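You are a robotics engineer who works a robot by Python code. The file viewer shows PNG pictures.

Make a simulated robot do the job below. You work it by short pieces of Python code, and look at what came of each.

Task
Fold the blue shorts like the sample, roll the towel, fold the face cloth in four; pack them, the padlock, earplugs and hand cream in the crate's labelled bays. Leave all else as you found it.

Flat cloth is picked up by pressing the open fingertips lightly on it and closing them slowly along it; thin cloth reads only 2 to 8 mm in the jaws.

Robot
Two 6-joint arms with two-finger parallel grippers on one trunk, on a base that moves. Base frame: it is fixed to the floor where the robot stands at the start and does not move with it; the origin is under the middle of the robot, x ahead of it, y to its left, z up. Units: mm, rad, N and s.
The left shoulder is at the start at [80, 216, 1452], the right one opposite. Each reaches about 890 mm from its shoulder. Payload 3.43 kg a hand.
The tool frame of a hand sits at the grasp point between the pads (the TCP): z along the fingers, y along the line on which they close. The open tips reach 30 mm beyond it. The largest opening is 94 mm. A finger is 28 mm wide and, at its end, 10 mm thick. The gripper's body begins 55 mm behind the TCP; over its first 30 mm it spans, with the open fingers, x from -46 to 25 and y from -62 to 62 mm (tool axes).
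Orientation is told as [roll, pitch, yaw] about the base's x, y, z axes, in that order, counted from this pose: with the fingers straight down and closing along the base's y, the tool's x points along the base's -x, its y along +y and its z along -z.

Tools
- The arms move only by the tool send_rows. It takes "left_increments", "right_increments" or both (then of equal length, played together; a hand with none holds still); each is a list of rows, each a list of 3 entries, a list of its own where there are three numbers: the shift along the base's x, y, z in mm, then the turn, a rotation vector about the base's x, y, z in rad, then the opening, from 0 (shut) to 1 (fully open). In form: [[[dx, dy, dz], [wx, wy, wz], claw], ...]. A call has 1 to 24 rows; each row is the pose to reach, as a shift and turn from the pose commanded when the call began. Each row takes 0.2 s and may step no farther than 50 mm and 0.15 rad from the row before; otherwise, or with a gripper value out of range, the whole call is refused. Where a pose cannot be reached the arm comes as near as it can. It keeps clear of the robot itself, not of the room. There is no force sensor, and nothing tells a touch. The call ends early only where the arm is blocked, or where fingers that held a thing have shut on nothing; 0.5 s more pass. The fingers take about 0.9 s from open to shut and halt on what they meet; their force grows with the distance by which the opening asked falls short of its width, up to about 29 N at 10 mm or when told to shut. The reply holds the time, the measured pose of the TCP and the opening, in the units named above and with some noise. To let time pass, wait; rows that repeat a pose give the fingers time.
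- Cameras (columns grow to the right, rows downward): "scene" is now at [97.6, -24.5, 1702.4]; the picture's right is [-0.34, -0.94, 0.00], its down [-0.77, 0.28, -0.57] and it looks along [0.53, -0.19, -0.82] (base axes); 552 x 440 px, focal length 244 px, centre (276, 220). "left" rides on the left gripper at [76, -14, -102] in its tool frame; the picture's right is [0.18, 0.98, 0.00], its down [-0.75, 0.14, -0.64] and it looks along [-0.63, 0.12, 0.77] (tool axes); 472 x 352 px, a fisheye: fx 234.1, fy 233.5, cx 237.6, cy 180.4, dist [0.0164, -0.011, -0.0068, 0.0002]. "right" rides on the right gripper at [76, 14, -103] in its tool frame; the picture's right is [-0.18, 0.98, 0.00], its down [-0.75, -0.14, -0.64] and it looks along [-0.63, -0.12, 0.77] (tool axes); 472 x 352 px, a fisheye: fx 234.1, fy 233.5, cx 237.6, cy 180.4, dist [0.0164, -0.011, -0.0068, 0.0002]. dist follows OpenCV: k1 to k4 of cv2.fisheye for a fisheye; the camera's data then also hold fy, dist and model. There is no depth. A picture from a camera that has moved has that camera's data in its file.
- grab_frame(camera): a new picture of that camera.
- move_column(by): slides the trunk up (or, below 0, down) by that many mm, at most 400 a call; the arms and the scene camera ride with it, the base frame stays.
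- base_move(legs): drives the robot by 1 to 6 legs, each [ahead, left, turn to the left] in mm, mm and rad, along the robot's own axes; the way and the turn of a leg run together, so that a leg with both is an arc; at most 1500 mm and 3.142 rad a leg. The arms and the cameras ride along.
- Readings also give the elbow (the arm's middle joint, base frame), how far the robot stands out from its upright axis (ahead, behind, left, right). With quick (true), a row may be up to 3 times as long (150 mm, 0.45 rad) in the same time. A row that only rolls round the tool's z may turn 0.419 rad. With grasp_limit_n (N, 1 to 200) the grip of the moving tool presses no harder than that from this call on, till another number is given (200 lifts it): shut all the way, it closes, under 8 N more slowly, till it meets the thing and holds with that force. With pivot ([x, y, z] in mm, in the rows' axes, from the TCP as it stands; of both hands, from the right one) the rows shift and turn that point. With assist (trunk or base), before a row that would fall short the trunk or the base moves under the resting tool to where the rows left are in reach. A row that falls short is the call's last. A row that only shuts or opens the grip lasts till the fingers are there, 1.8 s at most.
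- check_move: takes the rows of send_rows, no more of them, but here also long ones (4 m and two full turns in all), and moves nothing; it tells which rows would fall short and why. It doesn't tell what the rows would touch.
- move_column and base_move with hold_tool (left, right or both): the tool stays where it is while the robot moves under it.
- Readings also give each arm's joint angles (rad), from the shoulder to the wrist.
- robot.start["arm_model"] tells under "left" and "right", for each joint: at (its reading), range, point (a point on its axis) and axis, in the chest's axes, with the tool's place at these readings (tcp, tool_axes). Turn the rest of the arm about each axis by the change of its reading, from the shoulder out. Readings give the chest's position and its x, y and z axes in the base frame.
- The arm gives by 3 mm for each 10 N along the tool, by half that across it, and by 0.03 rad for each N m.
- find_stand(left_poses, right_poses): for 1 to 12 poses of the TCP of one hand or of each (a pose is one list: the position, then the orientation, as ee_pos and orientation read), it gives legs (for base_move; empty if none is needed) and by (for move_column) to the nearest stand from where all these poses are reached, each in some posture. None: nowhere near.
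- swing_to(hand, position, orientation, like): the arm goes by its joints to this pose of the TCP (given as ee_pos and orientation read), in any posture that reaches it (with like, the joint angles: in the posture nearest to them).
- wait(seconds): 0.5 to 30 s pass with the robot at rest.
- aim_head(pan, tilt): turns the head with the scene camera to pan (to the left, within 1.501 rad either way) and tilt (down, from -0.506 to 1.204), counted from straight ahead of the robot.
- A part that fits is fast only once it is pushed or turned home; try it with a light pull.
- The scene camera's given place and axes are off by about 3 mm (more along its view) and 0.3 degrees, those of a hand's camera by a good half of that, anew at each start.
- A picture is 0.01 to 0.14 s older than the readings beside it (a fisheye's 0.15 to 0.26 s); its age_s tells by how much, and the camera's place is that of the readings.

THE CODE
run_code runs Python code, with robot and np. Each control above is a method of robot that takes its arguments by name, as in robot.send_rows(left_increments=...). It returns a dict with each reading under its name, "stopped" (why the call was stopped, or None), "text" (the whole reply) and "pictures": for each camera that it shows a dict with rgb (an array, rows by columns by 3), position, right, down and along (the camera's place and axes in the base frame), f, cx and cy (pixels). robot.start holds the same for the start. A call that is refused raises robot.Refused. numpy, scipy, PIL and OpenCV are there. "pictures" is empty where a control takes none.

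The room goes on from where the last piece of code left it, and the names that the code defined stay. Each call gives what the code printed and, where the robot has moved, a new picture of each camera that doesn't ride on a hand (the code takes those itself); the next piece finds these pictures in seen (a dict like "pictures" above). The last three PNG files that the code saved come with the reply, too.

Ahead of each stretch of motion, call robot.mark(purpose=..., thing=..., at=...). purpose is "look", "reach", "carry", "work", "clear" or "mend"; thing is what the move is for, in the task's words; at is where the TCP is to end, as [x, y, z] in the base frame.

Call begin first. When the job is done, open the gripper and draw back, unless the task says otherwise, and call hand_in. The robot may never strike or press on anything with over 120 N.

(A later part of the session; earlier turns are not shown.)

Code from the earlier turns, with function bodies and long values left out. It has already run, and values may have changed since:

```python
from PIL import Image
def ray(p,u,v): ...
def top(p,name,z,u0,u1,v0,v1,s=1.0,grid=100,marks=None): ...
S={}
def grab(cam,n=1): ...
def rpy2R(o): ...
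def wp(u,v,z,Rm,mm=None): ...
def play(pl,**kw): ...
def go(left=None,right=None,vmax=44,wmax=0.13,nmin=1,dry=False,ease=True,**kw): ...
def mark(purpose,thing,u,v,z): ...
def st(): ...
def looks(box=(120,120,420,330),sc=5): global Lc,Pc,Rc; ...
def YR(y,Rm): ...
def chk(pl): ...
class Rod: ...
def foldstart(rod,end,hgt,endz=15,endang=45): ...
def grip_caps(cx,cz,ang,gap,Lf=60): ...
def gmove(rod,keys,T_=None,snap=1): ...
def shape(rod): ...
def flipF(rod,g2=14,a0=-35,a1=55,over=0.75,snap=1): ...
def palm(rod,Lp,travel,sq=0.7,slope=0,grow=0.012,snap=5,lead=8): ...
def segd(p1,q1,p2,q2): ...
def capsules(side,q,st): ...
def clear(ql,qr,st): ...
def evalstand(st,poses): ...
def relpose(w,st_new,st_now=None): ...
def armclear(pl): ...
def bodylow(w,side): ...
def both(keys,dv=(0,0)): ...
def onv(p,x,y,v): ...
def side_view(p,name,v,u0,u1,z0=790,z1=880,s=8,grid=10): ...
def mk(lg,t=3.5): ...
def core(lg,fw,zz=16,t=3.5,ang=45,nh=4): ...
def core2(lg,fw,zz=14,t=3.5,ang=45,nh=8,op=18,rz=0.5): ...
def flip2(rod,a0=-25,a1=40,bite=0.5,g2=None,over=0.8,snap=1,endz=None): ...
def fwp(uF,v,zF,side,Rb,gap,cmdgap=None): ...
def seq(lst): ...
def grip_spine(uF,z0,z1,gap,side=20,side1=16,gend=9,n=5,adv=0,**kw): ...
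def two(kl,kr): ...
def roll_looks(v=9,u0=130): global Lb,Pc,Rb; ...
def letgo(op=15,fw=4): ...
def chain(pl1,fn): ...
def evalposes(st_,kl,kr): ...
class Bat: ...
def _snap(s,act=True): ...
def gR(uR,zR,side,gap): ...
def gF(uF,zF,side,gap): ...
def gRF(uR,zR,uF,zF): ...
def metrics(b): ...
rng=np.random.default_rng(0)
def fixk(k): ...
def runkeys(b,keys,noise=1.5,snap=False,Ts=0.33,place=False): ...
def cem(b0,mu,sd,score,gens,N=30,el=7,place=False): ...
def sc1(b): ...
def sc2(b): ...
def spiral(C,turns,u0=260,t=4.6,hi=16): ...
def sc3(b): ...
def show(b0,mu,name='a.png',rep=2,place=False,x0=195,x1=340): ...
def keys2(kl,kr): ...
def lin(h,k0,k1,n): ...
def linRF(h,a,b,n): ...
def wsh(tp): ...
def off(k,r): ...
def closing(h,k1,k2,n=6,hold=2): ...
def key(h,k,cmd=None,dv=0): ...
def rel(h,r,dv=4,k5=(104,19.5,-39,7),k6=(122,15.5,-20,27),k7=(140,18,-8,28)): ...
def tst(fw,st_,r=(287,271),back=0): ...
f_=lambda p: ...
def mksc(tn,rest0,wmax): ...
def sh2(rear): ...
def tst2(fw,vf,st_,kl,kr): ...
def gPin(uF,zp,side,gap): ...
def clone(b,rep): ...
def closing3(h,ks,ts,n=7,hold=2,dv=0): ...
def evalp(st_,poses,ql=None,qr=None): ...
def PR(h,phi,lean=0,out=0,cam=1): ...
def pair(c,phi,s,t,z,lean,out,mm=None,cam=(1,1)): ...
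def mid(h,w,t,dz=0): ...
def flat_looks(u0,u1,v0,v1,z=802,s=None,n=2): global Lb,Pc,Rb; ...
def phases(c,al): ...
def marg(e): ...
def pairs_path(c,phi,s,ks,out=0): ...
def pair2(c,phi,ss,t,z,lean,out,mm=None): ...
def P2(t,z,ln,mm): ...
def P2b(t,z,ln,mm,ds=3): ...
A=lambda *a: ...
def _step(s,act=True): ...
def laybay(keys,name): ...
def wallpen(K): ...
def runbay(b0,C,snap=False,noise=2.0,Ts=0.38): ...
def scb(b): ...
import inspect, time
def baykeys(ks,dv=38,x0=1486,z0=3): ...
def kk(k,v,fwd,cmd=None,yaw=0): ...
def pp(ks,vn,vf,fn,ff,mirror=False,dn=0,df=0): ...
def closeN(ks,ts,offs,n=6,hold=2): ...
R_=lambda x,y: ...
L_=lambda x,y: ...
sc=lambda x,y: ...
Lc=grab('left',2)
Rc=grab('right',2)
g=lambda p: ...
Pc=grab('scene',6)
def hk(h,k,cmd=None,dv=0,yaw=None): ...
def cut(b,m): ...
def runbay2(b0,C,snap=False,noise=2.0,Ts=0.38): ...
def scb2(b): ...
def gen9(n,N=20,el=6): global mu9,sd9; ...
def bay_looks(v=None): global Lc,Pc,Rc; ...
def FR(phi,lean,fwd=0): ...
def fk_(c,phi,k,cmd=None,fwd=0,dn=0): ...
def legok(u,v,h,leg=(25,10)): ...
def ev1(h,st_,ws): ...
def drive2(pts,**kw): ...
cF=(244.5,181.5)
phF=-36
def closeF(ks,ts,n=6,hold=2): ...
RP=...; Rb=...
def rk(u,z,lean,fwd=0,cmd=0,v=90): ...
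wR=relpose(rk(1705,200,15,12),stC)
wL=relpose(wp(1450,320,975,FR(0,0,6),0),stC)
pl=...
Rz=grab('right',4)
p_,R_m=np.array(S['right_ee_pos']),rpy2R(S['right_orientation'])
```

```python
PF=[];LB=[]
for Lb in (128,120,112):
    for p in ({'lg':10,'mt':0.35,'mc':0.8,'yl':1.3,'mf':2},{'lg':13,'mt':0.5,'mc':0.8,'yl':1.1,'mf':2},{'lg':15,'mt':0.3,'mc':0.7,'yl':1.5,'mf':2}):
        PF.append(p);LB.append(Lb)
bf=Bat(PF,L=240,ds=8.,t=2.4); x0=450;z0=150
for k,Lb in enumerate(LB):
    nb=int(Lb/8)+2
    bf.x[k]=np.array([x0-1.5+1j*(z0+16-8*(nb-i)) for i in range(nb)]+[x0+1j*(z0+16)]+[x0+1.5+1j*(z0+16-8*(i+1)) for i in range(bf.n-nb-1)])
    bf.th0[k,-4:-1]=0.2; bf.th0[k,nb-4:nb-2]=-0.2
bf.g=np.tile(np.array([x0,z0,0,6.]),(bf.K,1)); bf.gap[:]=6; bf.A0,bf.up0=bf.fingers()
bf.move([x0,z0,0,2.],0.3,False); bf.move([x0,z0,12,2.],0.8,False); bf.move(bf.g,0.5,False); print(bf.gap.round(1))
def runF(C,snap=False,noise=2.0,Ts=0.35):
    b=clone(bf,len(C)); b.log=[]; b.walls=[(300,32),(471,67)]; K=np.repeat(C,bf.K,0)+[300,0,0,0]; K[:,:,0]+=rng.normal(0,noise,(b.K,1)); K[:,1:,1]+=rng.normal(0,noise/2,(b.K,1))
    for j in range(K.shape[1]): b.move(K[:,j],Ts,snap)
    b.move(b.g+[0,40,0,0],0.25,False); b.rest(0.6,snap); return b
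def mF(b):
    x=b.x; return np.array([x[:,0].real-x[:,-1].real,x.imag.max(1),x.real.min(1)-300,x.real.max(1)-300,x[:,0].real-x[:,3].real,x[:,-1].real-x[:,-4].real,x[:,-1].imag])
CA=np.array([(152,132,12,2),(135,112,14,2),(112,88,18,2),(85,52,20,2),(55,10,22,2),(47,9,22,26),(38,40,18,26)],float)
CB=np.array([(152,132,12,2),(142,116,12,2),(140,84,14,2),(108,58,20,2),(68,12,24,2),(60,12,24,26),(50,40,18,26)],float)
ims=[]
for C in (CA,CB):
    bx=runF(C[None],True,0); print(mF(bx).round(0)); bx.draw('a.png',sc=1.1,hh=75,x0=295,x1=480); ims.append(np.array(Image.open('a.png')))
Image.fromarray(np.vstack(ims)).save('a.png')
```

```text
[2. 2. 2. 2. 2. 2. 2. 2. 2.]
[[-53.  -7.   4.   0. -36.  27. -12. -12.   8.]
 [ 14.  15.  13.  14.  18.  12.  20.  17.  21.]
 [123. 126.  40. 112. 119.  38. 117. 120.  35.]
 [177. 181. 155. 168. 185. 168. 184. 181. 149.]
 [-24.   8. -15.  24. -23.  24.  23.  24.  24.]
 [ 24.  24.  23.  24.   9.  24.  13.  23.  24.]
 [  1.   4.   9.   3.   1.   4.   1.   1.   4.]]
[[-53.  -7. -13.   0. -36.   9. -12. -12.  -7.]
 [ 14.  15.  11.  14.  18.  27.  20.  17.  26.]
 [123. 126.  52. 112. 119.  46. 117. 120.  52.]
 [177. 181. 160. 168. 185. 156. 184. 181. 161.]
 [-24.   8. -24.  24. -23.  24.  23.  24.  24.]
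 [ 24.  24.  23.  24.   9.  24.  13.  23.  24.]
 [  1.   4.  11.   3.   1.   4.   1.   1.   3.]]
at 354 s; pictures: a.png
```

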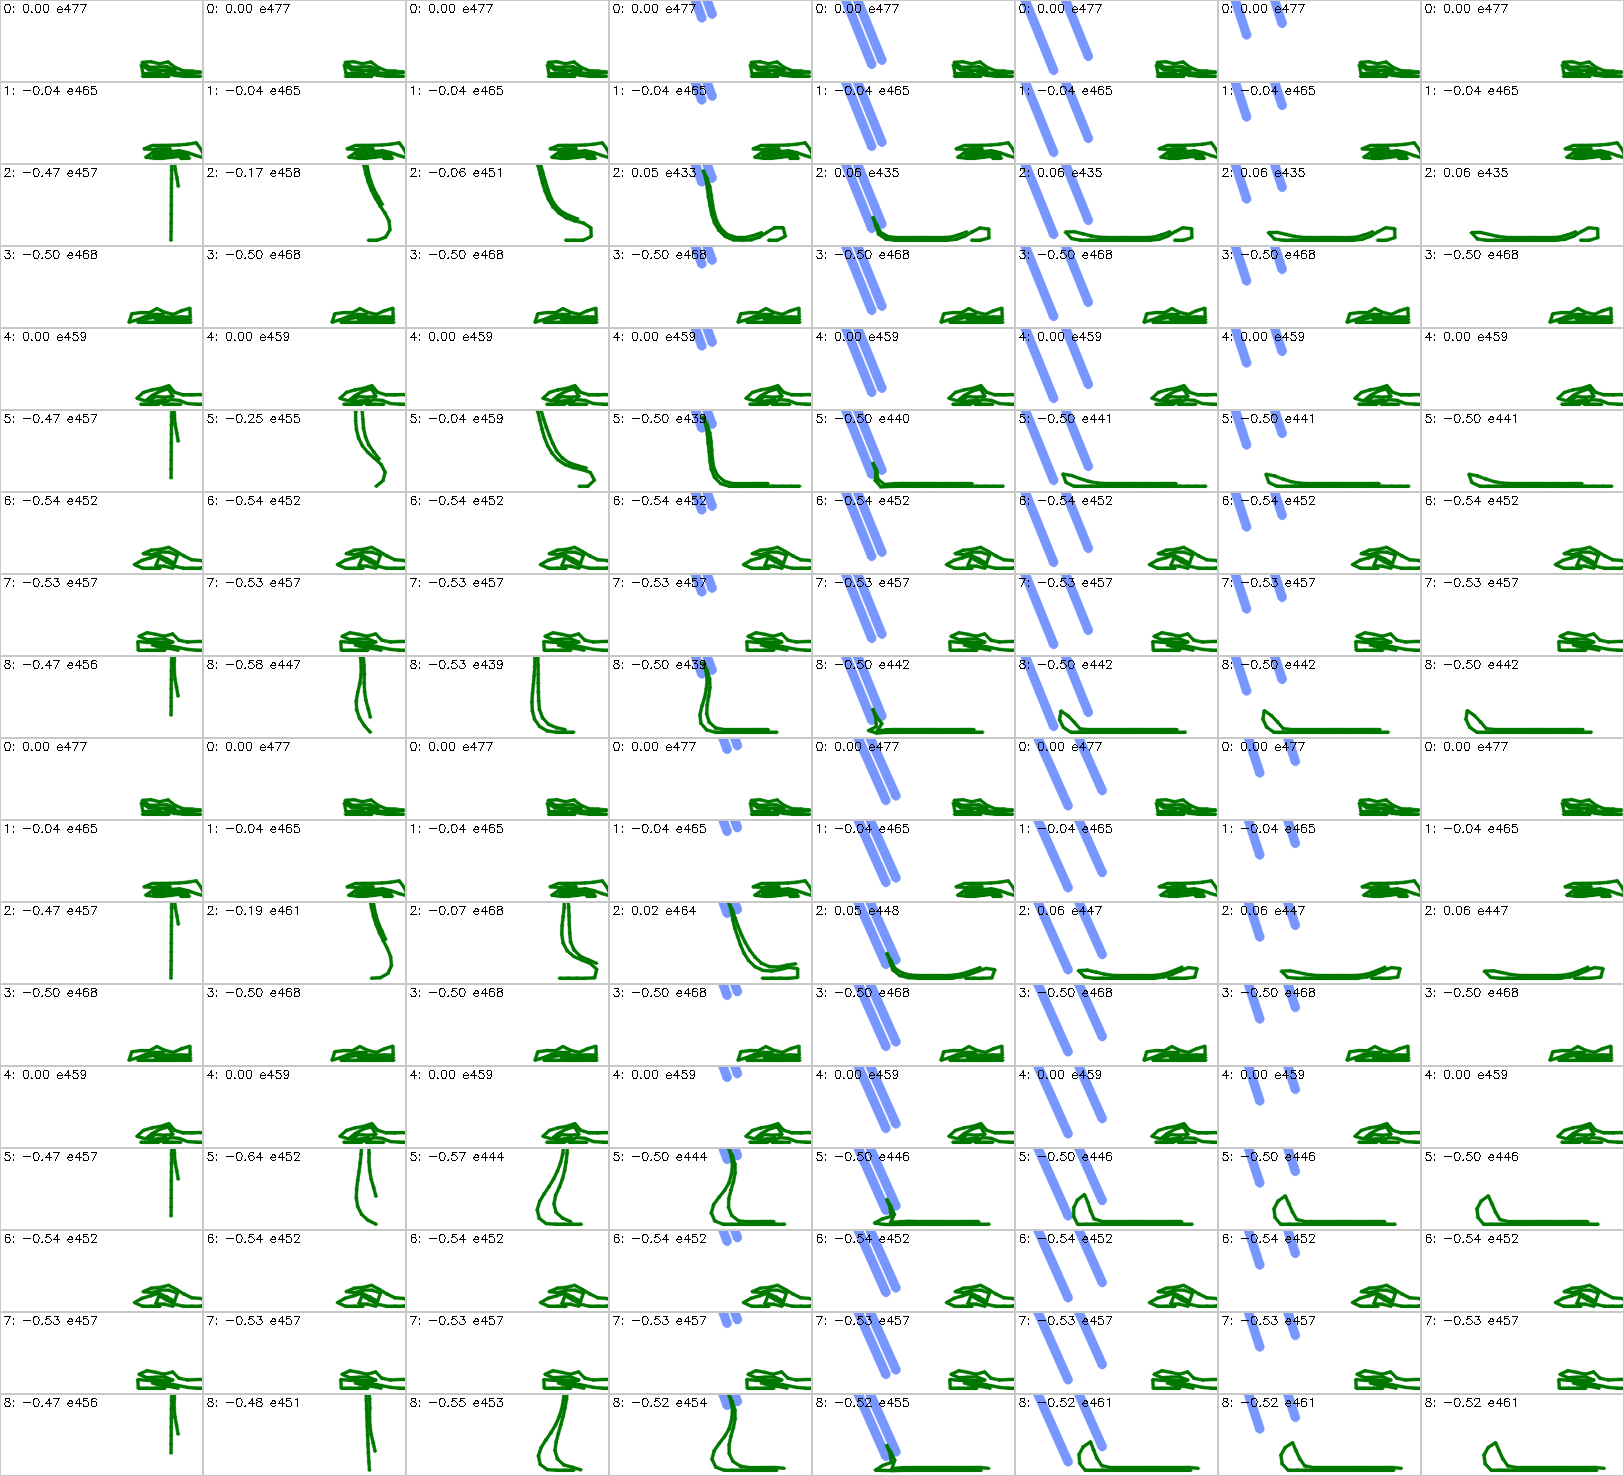

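```python
bf=Bat(PF,L=240,ds=8.,t=2.4); x0=450;z0=150
for k,Lb in enumerate(LB):
    nb=int(Lb/8)+2
    bf.x[k]=np.array([x0-1.1+1j*(z0+16-8*(nb-i)) for i in range(nb)]+[x0+1j*(z0+16)]+[x0+1.1+1j*(z0+16-8*(i+1)) for i in range(bf.n-nb-1)])
    bf.th0[k,-4:-1]=0.15; bf.th0[k,nb-4:nb-2]=-0.2
bf.g=np.tile(np.array([x0,z0,0,3.]),(bf.K,1)); bf.gap[:]=3; bf.A0,bf.up0=bf.fingers()
bf.move([x0,z0,0,3.],0.3,False); bf.move([x0,z0,12,3.],0.8,False); bf.move(bf.g,0.5,False); print(bf.gap.round(1),bf.x[:,0].imag.round(),bf.x[:,-1].imag.round())
def scF(b):
    m=mF(b); turn=b.th.sum(1)/2/np.pi
    return -0.02*np.maximum(0,np.abs(m[0])-5)-0.02*np.maximum(0,m[1]-14)-1.0*(m[4]<15)-1.0*(m[5]<15)-1.0*(np.abs(turn+0.5)>0.2)-0.03*np.maximum(0,12-m[2])-0.03*np.maximum(0,m[3]-166)
muF=np.array([(155,132,12,3),(138,112,12,3),(128,86,14,3),(98,56,20,3),(60,14,24,3),(52,13,24,24),(40,40,18,24)],float)
sdF=np.array([(4,3,3,0),(6,4,5,0),(10,5,6,0),(10,6,6,0),(7,4,5,0),(6,3,5,3),(6,4,4,0)],float)
def genF(n,N=20,el=6):
    global muF,sdF
    for g in range(n):
        t0=time.time(); c=muF+sdF*rng.normal(size=(N,)+muF.shape); c[0]=muF; c[:,:,2]=np.clip(c[:,:,2],0,32); c[:,:,0]=np.clip(c[:,:,0],30,162); c[:,:,1]=np.maximum(c[:,:,1],8)
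        s=np.nan_to_num(scF(runF(c)),nan=-3).reshape(N,bf.K); v=s.mean(1)-0.3*s.std(1); i=np.argsort(-v)[:el]
        print('mean cand',v[0].round(2),s[0].round(2),'best',v[i[0]].round(2),'med',np.median(v).round(2),round(time.time()-t0),flush=True)
        muF=0.25*muF+0.75*c[i].mean(0); sdF=0.7*sdF+0.3*(c[i].std(0)+0.1*sdF)
genF(7); print(muF.round(0))
bx=runF(muF[None],True,0); print(mF(bx).round(0)); bx.draw('a.png',sc=1.25,hh=100,x0=295,x1=480)
```

```text
[3. 3. 3. 3. 3. 3. 3. 3. 3.] [21. 21. 21. 29. 29. 29. 37. 37. 37.] [70. 70. 70. 62. 62. 62. 54. 54. 54.]
mean cand -1.12 [-2.18 -2.22 -2.   -0.3  -0.34 -0.34 -0.09 -0.11 -0.04] best -0.28 med -1.17 16
mean cand -1.13 [-2.17 -2.2  -2.14 -0.29 -0.46 -0.33 -0.03 -0.   -0.05] best -0.4 med -1.12 17
mean cand -0.9 [-2.16 -2.18 -0.45 -0.23 -0.36 -0.32 -0.05 -0.11 -0.05] best -0.22 med -0.94 17
mean cand -0.62 [-2.17 -0.4  -0.38 -0.19 -0.27 -0.3  -0.   -0.09 -0.06] best -0.32 med -0.83 16
mean cand -0.28 [-0.32 -0.43 -0.42 -0.19 -0.31 -0.29 -0.   -0.07 -0.08] best -0.25 med -0.42 15
mean cand -0.3 [-0.27 -0.53 -0.44 -0.2  -0.31 -0.29 -0.   -0.13 -0.1 ] best -0.22 med -0.52 16
mean cand -0.28 [-0.3  -0.47 -0.4  -0.16 -0.28 -0.27 -0.   -0.16 -0.11] best -0.21 med -0.36 16
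[[144. 132.   9.   3.]
 [135. 115.  11.   3.]
 [123.  85.   9.   3.]
 [ 86.  62.  21.   3.]
 [ 56.  23.  26.   3.]
 [ 54.  16.  22.  25.]
 [ 45.  45.  16.  24.]]
[[ 19.  18.  19.  13.  11.  12.  -5.  -5.  -6.]
 [ 17.  22.  19.  19.  22.  20.  18.  22.  20.]
 [ 24.  28.  26.  26.  28.  29.  27.  31.  31.]
 [146. 146. 149. 143. 143. 147. 142. 142. 147.]
 [ 24.  24.  24.  24.  24.  24.  24.  24.  24.]
 [ 24.  24.  24.  24.  24.  24.  24.  24.  24.]
 [  4.   4.   4.   4.   4.   4.   3.   3.   3.]]
at 354 s; pictures: a.png
```

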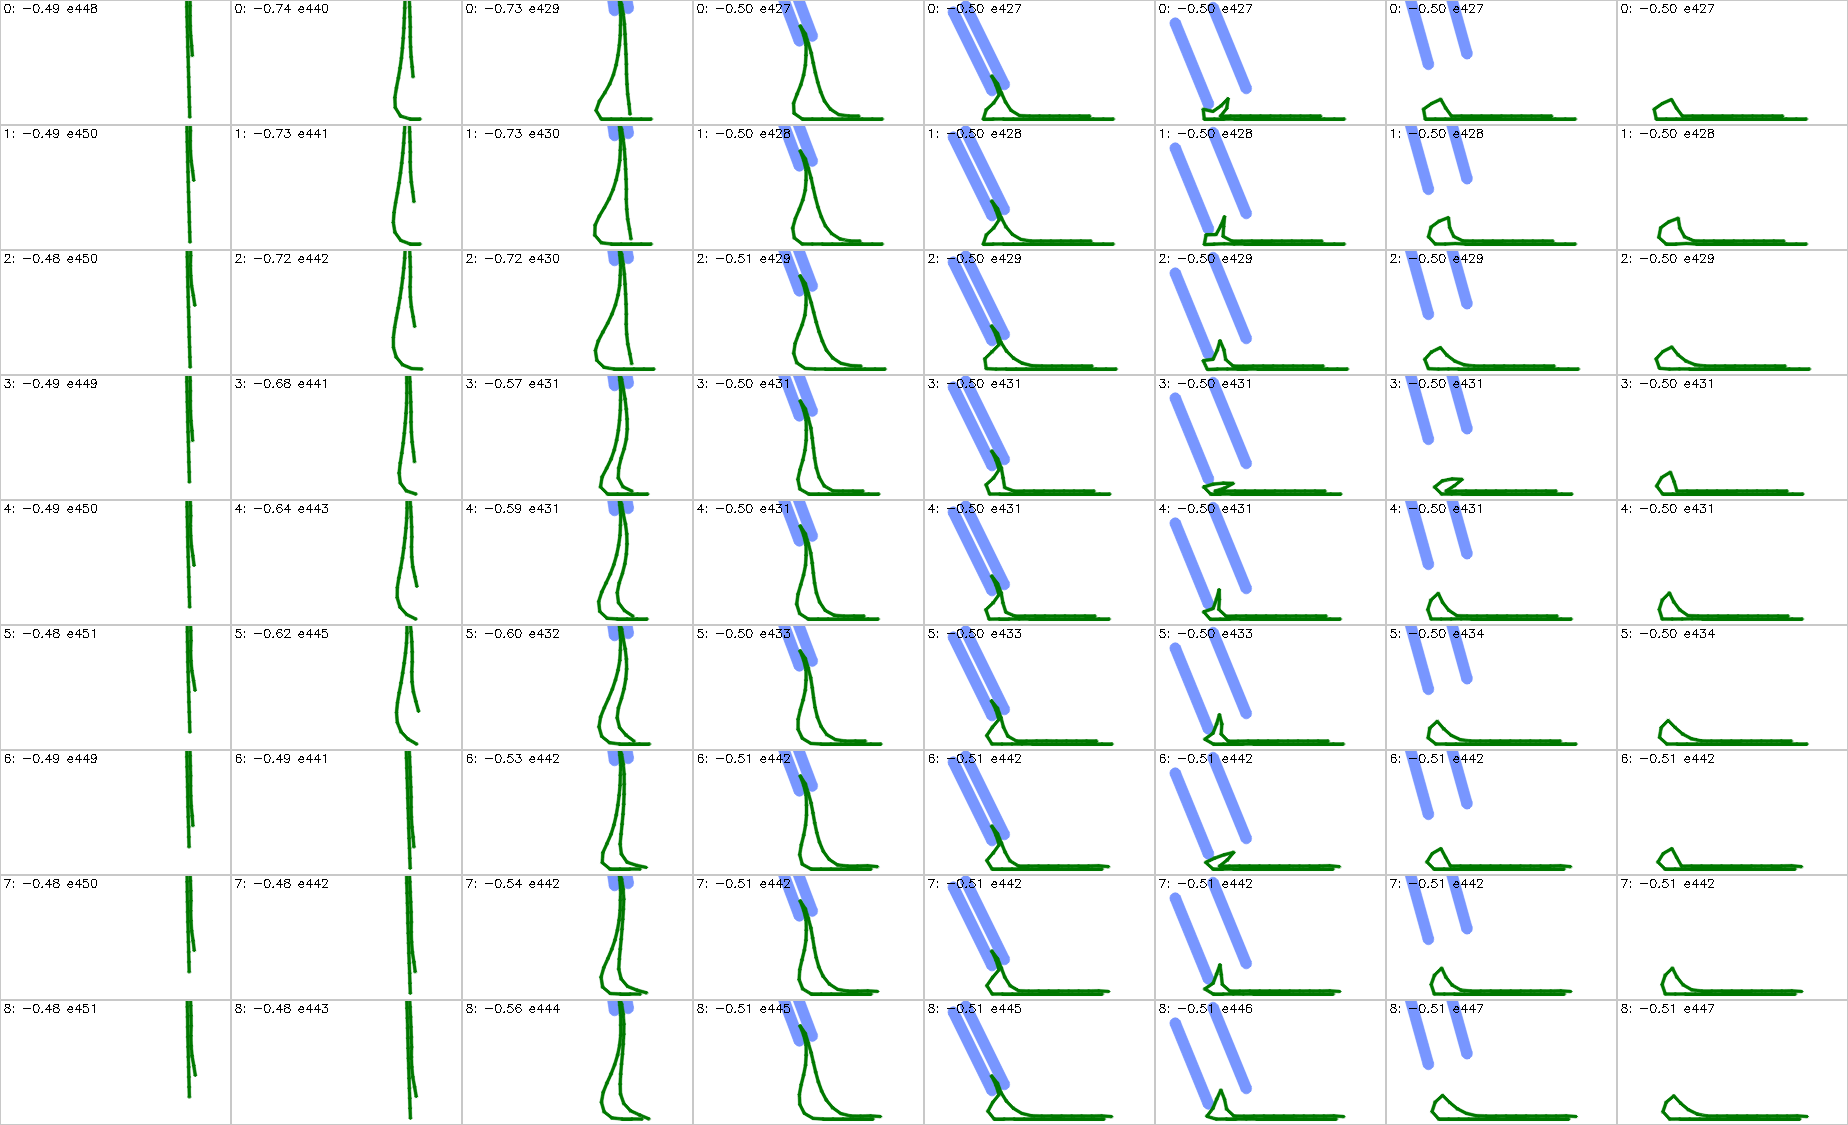

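```python
def rb(x,h,lean,fwd=0,cmd=0,v=96): return wp(1575+x,v,805+h,FR(0,lean,fwd),cmd)
def fc_looks(z=808):
    global Rc,Pc
    Rc=grab('right',3);Pc=grab('scene',4)
    Image.fromarray(np.clip(255*(Rc['rgb']/200.)**0.7,0,255).astype(np.uint8)).crop((60,0,420,260)).resize((1440,1040),Image.LANCZOS).save('a.png')
    g=lambda p:np.clip(255*(top(p,None,z,1550,1790,-20,200,3.8,20)/200.)**0.7,0,255).astype(np.uint8)
    Image.fromarray(np.hstack([g(Rc),g(Pc)])).save('b.png')
pl=go(right=[rb(150,160,11,4,v=93),rb(148,136,10,0),rb(135,115,10),rb(130,98,10)],vmax=16,dry=True); armclear(pl)
if chk(pl):
    play(pl); st(); fc_looks()
```

```text
right rows 9 ik err [0, 0, 0, 0, 0, 0, 0, 0, 0] min elbow z 1099 max dq 0.08 end q [-0.62  0.1   0.    1.68 -0.18 -1.8   0.09]
clear [178, 176, 174, 173, 172, 173, 169, 162, 160]
every row is in reach
right tip [1706.5   95.7  902.1] cmd [1705.   96.  903.] w 4.6 t 356.6
left low [1465.3  285.3  973.7] cmd [1463.4  285.3  973.6] w 39.3 q [0.138, 0.127, 0.0, 1.883, -0.037, -1.913, 0.302]
right low [1706.5   95.7  902.1] cmd [1705.   96.  903.] w 4.6 q [-0.618, 0.093, 0.0, 1.684, -0.18, -1.799, 0.103]
at 357 s; pictures: scene, a.png, b.png
```

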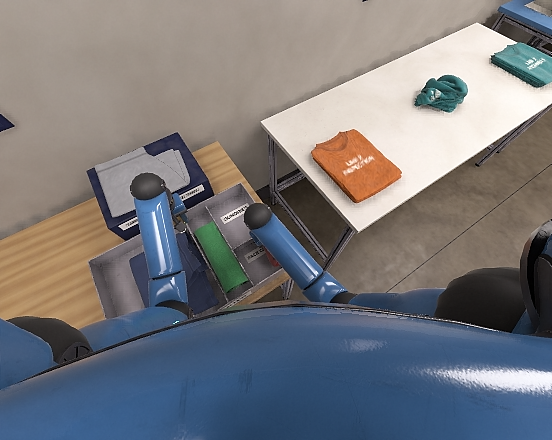

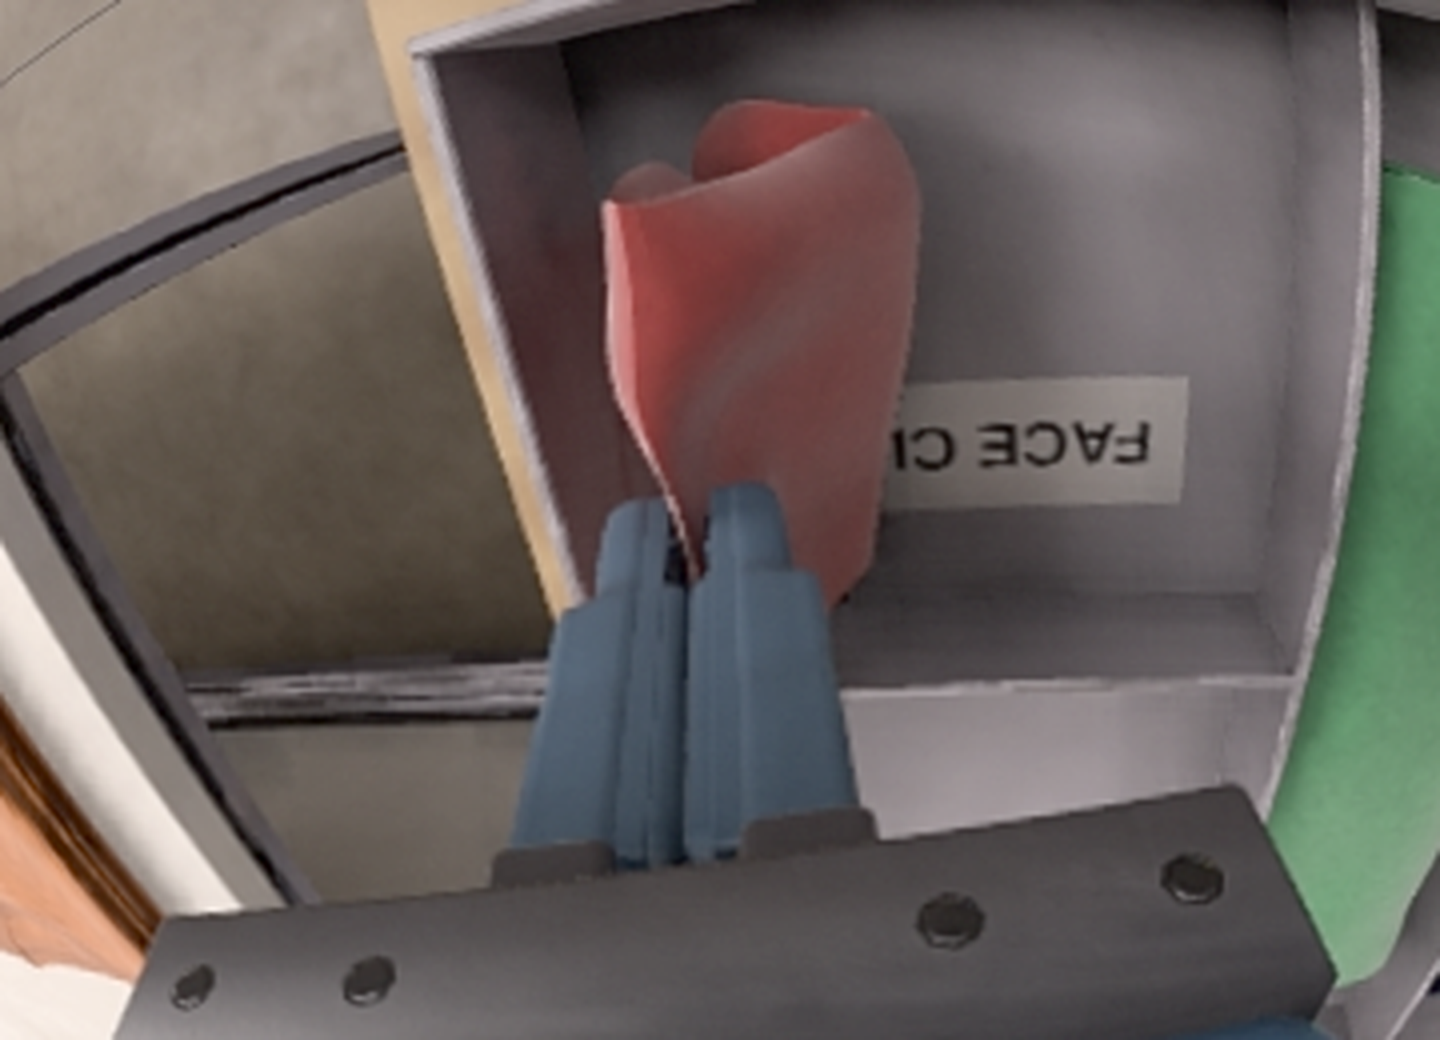

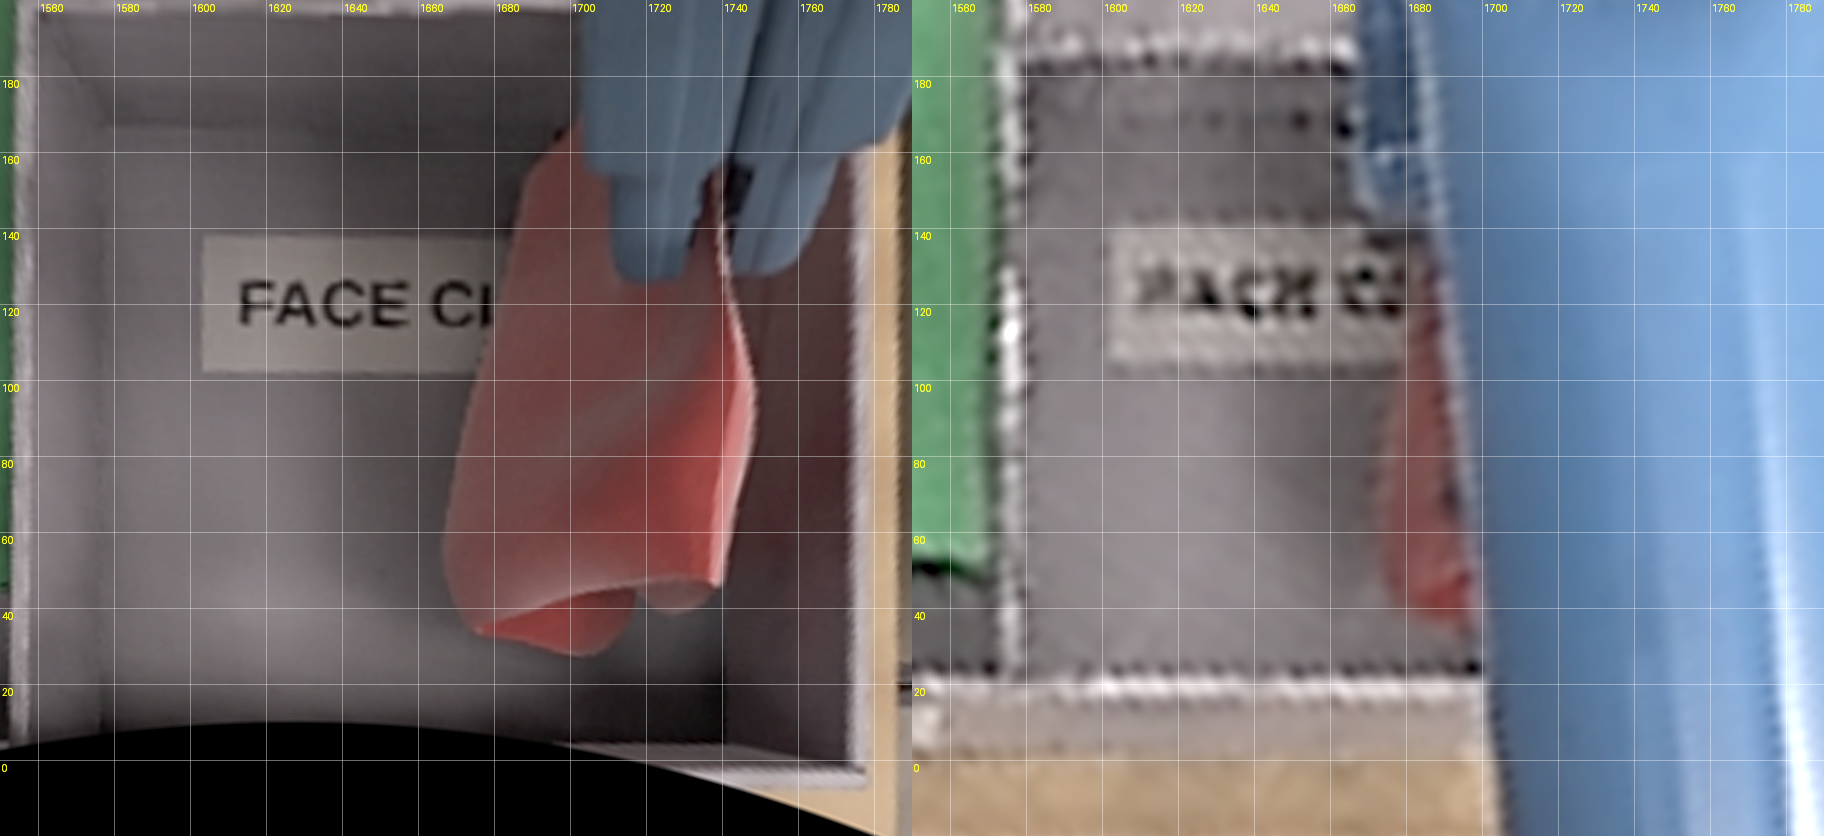

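```python
pl=go(right=[rb(128,87,10),rb(114,76,13),rb(88,57,20)],vmax=14,dry=True); armclear(pl)
if chk(pl):
    play(pl); st(); fc_looks()
```

```text
right rows 6 ik err [0, 0, 0, 0, 0, 0] min elbow z 1105 max dq 0.05 end q [-0.82  0.15  0.    1.45 -0.33 -1.71  0.31]
clear [156, 145, 128, 113, 98, 92]
every row is in reach
right tip [1664.2   95.9  861.8] cmd [1663.   96.  862.] w 4.6 t 358.3
left low [1465.1  285.4  973.6] cmd [1463.4  285.3  973.6] w 39.3 q [0.138, 0.127, 0.0, 1.883, -0.037, -1.913, 0.302]
right low [1664.2   95.9  861.8] cmd [1663.   96.  862.] w 4.6 q [-0.815, 0.141, 0.0, 1.464, -0.33, -1.714, 0.304]
at 358 s; pictures: scene, a.png, b.png
```

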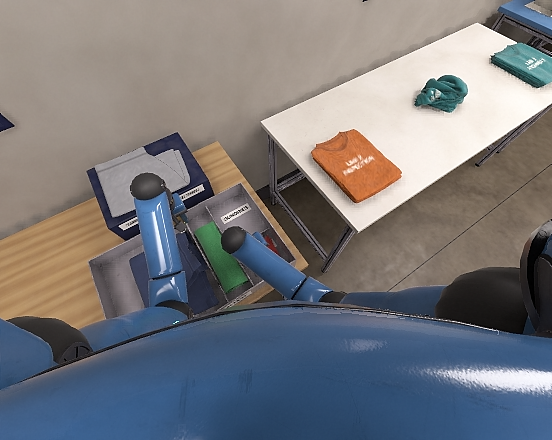

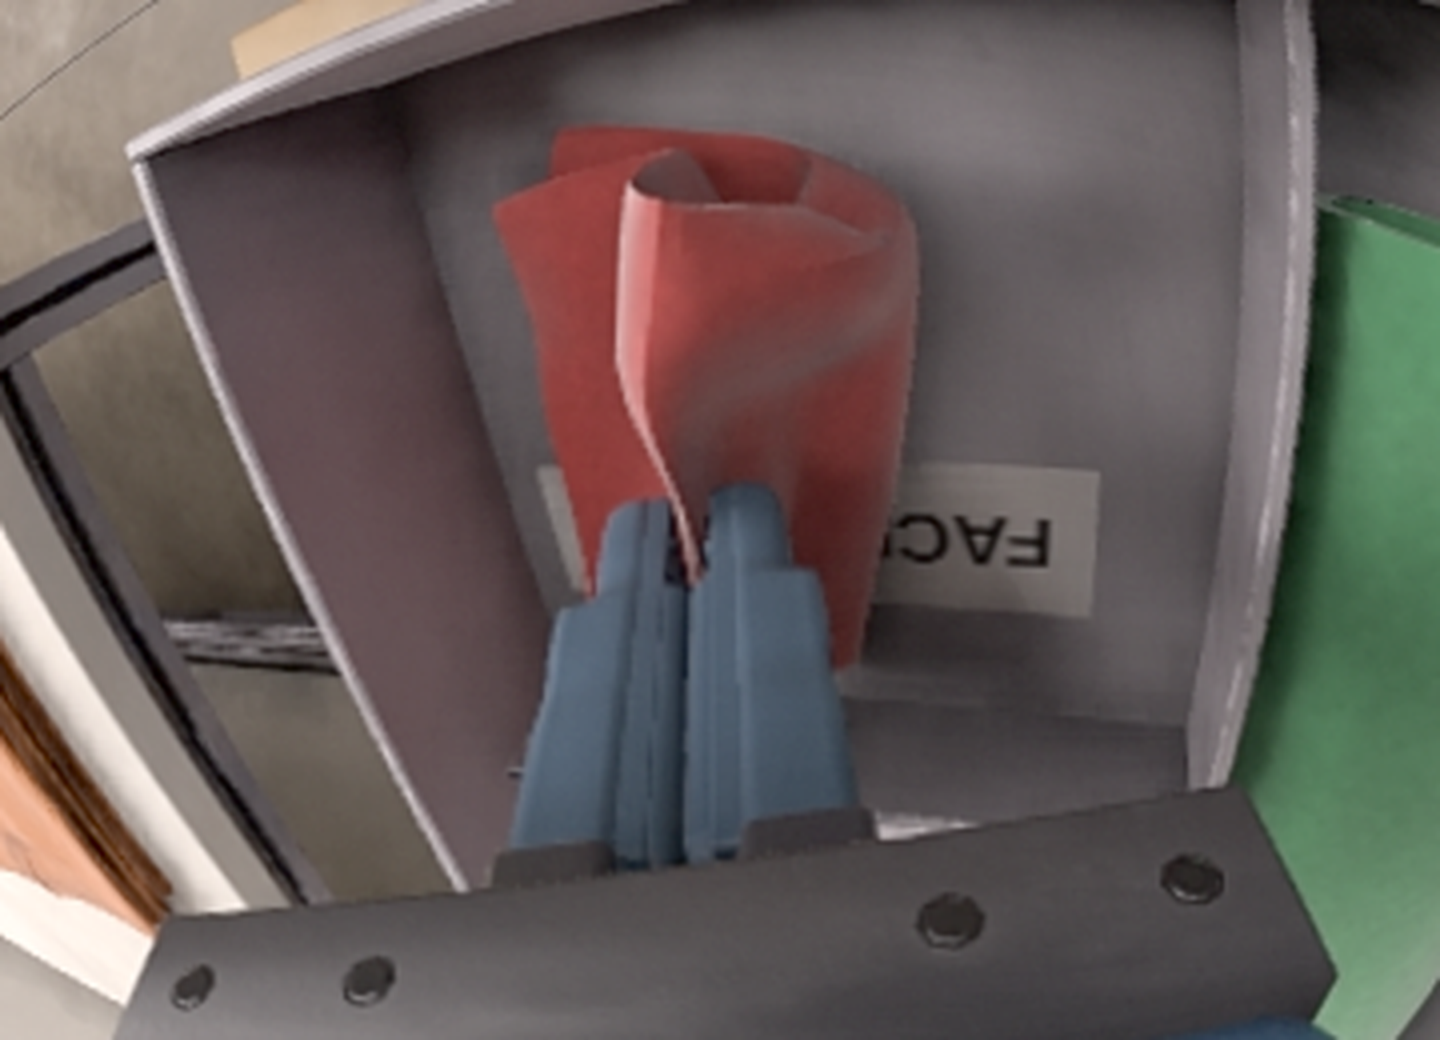

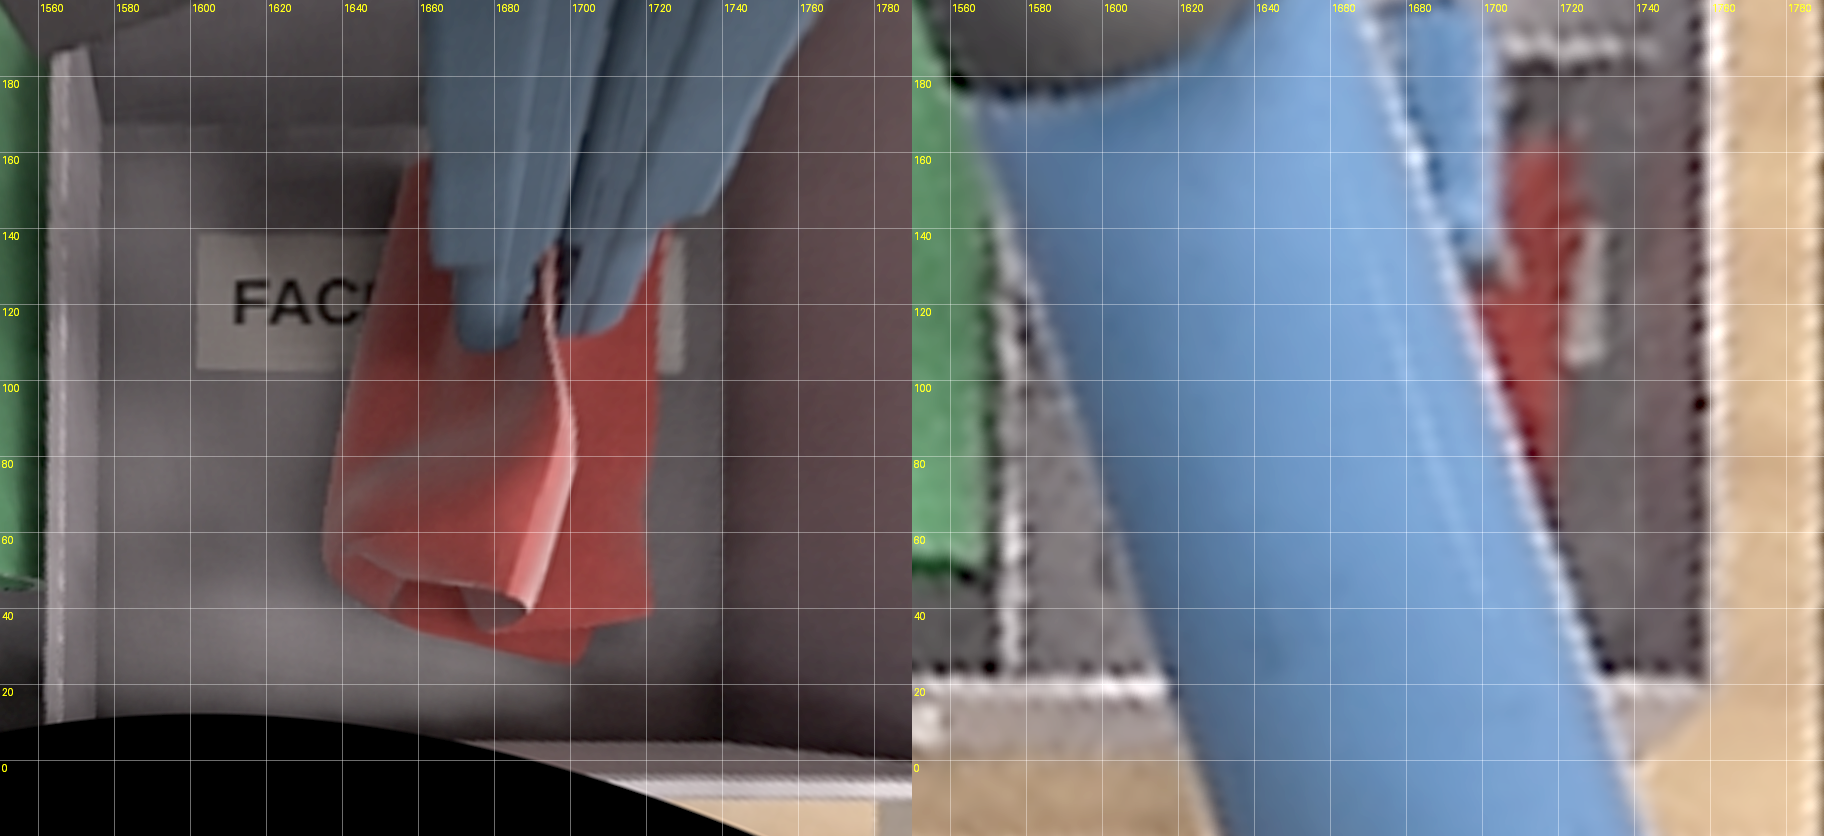

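```python
pl=go(right=[rb(66,39,24),rb(50,20,26)],vmax=14,dry=True); armclear(pl)
if chk(pl):
    play(pl); st(); fc_looks()
```

```text
right rows 6 ik err [0, 0, 0, 0, 0, 0] min elbow z 1110 max dq 0.06 end q [-0.95  0.25  0.    1.18 -0.4  -1.63  0.49]
clear [88, 79, 70, 63, 60, 59]
every row is in reach
right tip [1626.5   95.5  825. ] cmd [1625.   96.  825.] w 4.6 t 359.8
left low [1465.2  285.2  973.7] cmd [1463.4  285.3  973.6] w 39.3 q [0.138, 0.127, 0.0, 1.883, -0.037, -1.913, 0.302]
right low [1626.5   95.5  825. ] cmd [1625.   96.  825.] w 4.6 q [-0.948, 0.239, 0.0, 1.189, -0.4, -1.635, 0.487]
at 360 s; pictures: scene, a.png, b.png
```

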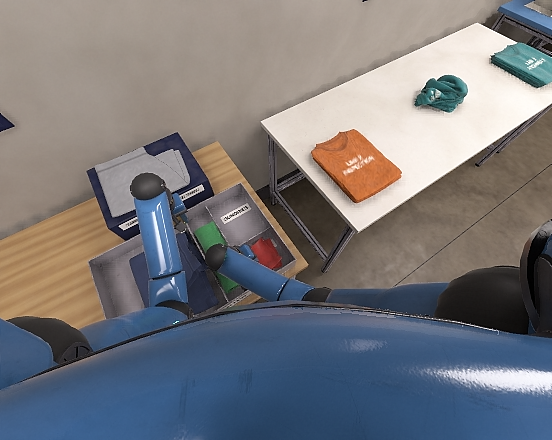

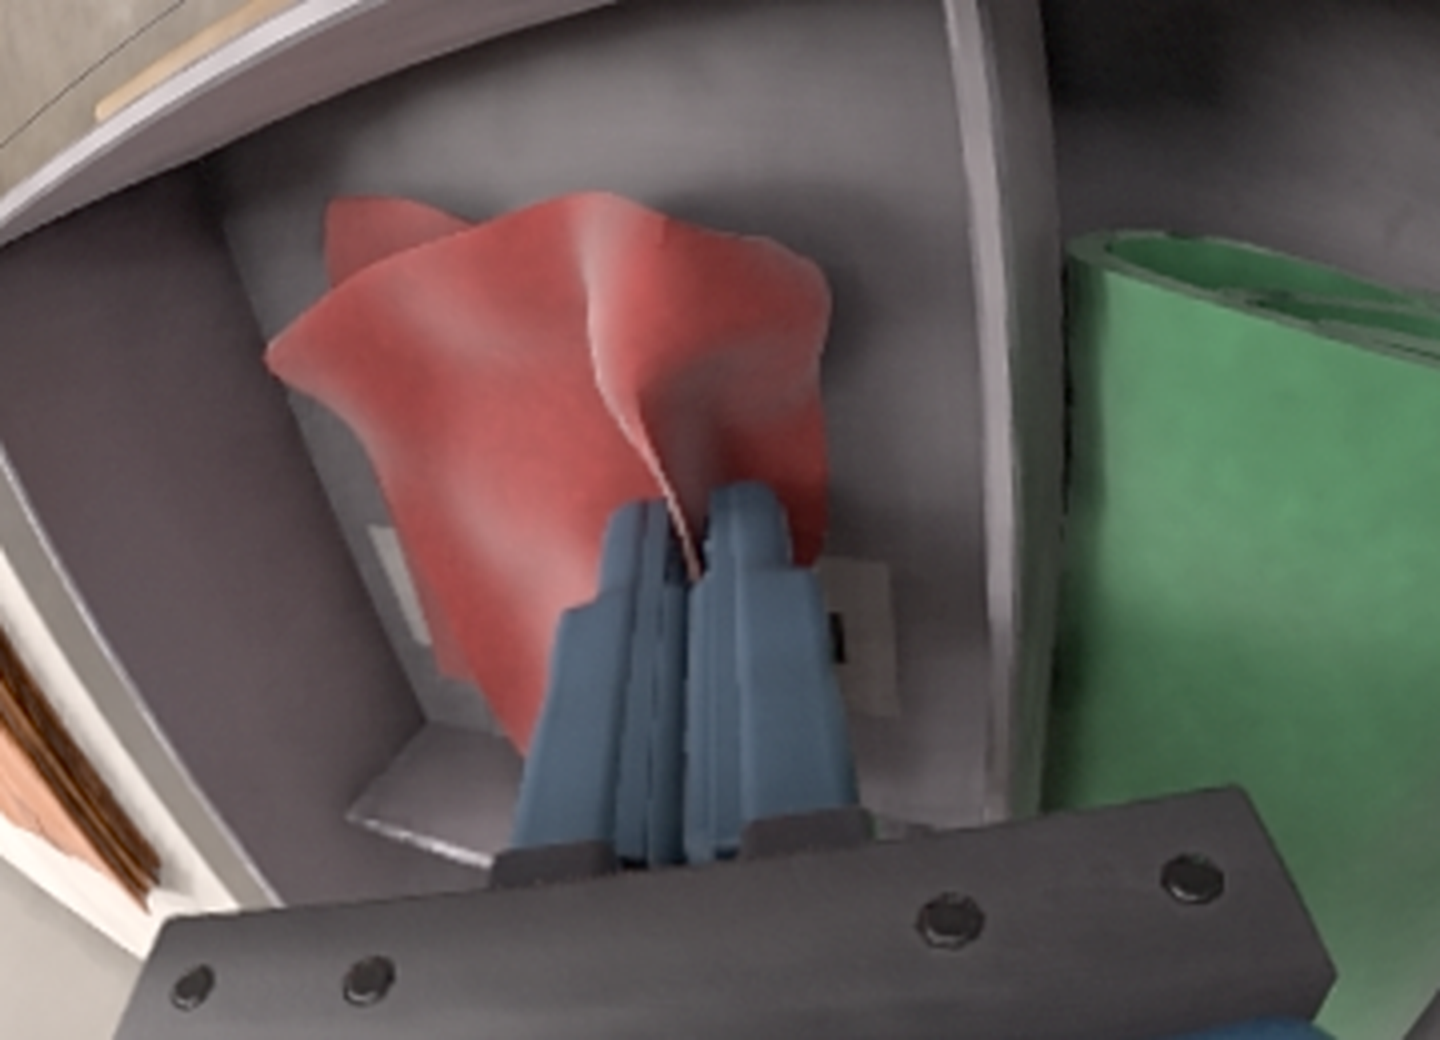

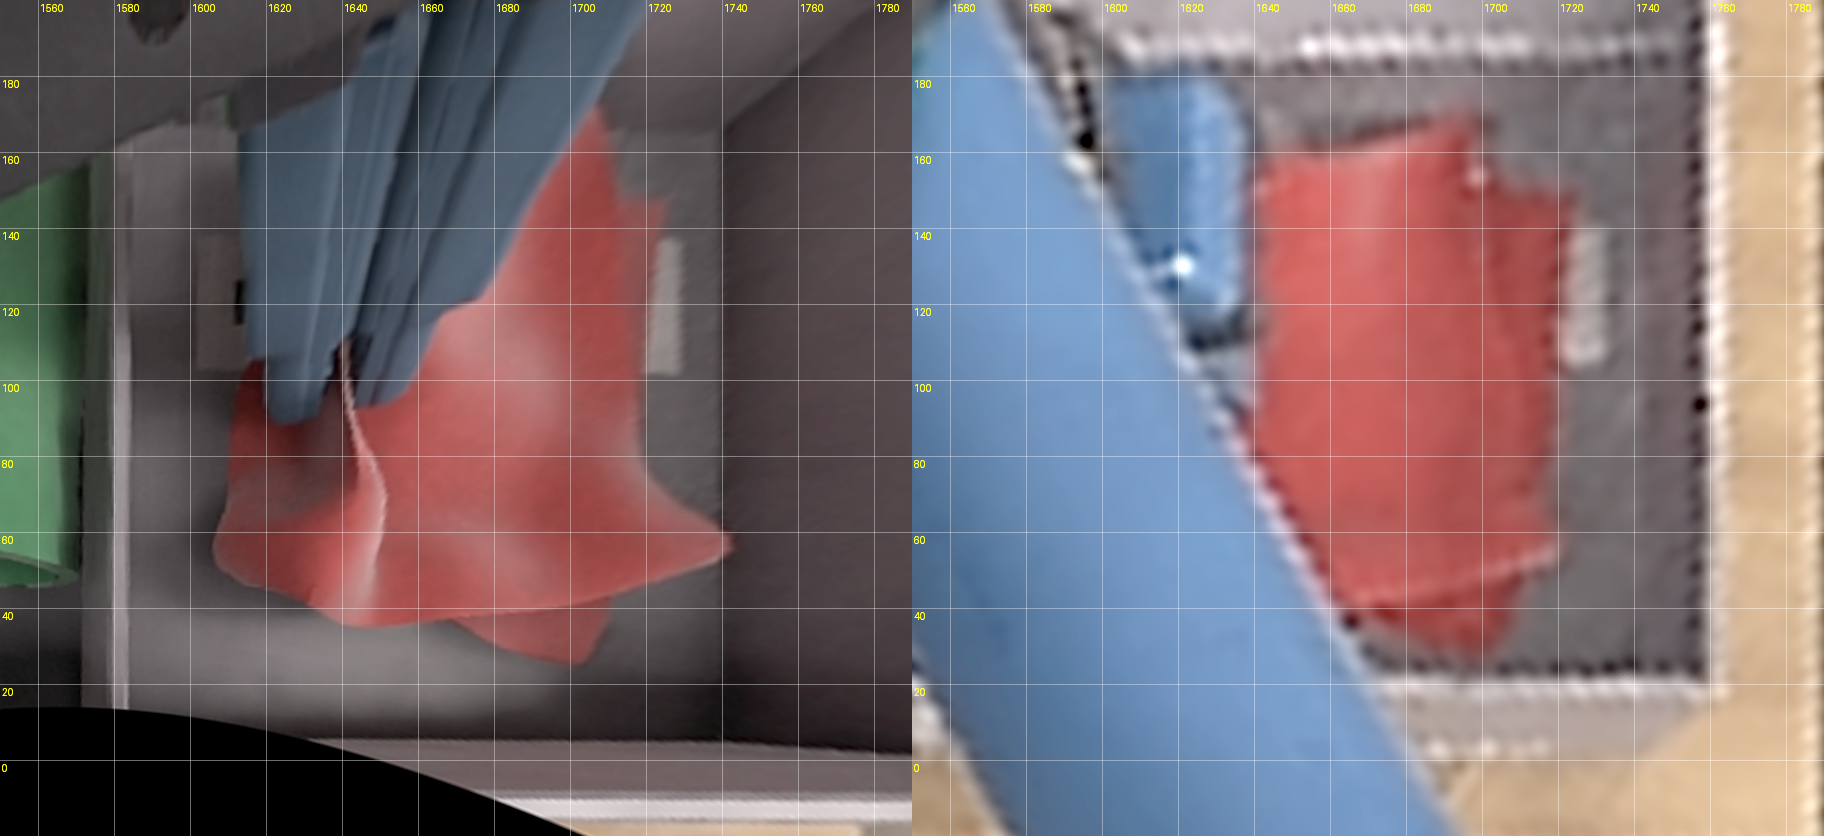

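```python
mark('mend','face cloth',1622,97,852)
def rby(x,h,lean,yaw,v,cmd=0): return wp(1575+x,v,805+h,FR(yaw,lean,0),cmd)
pl=go(right=[rby(72,42,23,-2,96),rby(92,60,19,-8,95),rby(108,73,15,-15,94)],vmax=17,dry=True); armclear(pl)
if chk(pl):
    play(pl); st(); fc_looks()
```

```text
right rows 6 ik err [0, 0, 0, 0, 0, 0] min elbow z 1110 max dq 0.08 end q [-0.72  0.15  0.    1.52 -0.24 -1.79  0.45]
clear [62, 72, 81, 90, 105, 114]
every row is in reach
right tip [1685.1   93.5  877.3] cmd [1683.   94.  878.] w 4.6 t 361.5
left low [1465.4  285.1  973.7] cmd [1463.4  285.3  973.6] w 39.3 q [0.138, 0.127, 0.0, 1.883, -0.037, -1.913, 0.302]
right low [1685.1   93.5  877.3] cmd [1683.   94.  878.] w 4.6 q [-0.709, 0.145, 0.0, 1.527, -0.237, -1.792, 0.449]
at 362 s; pictures: scene, a.png, b.png
```

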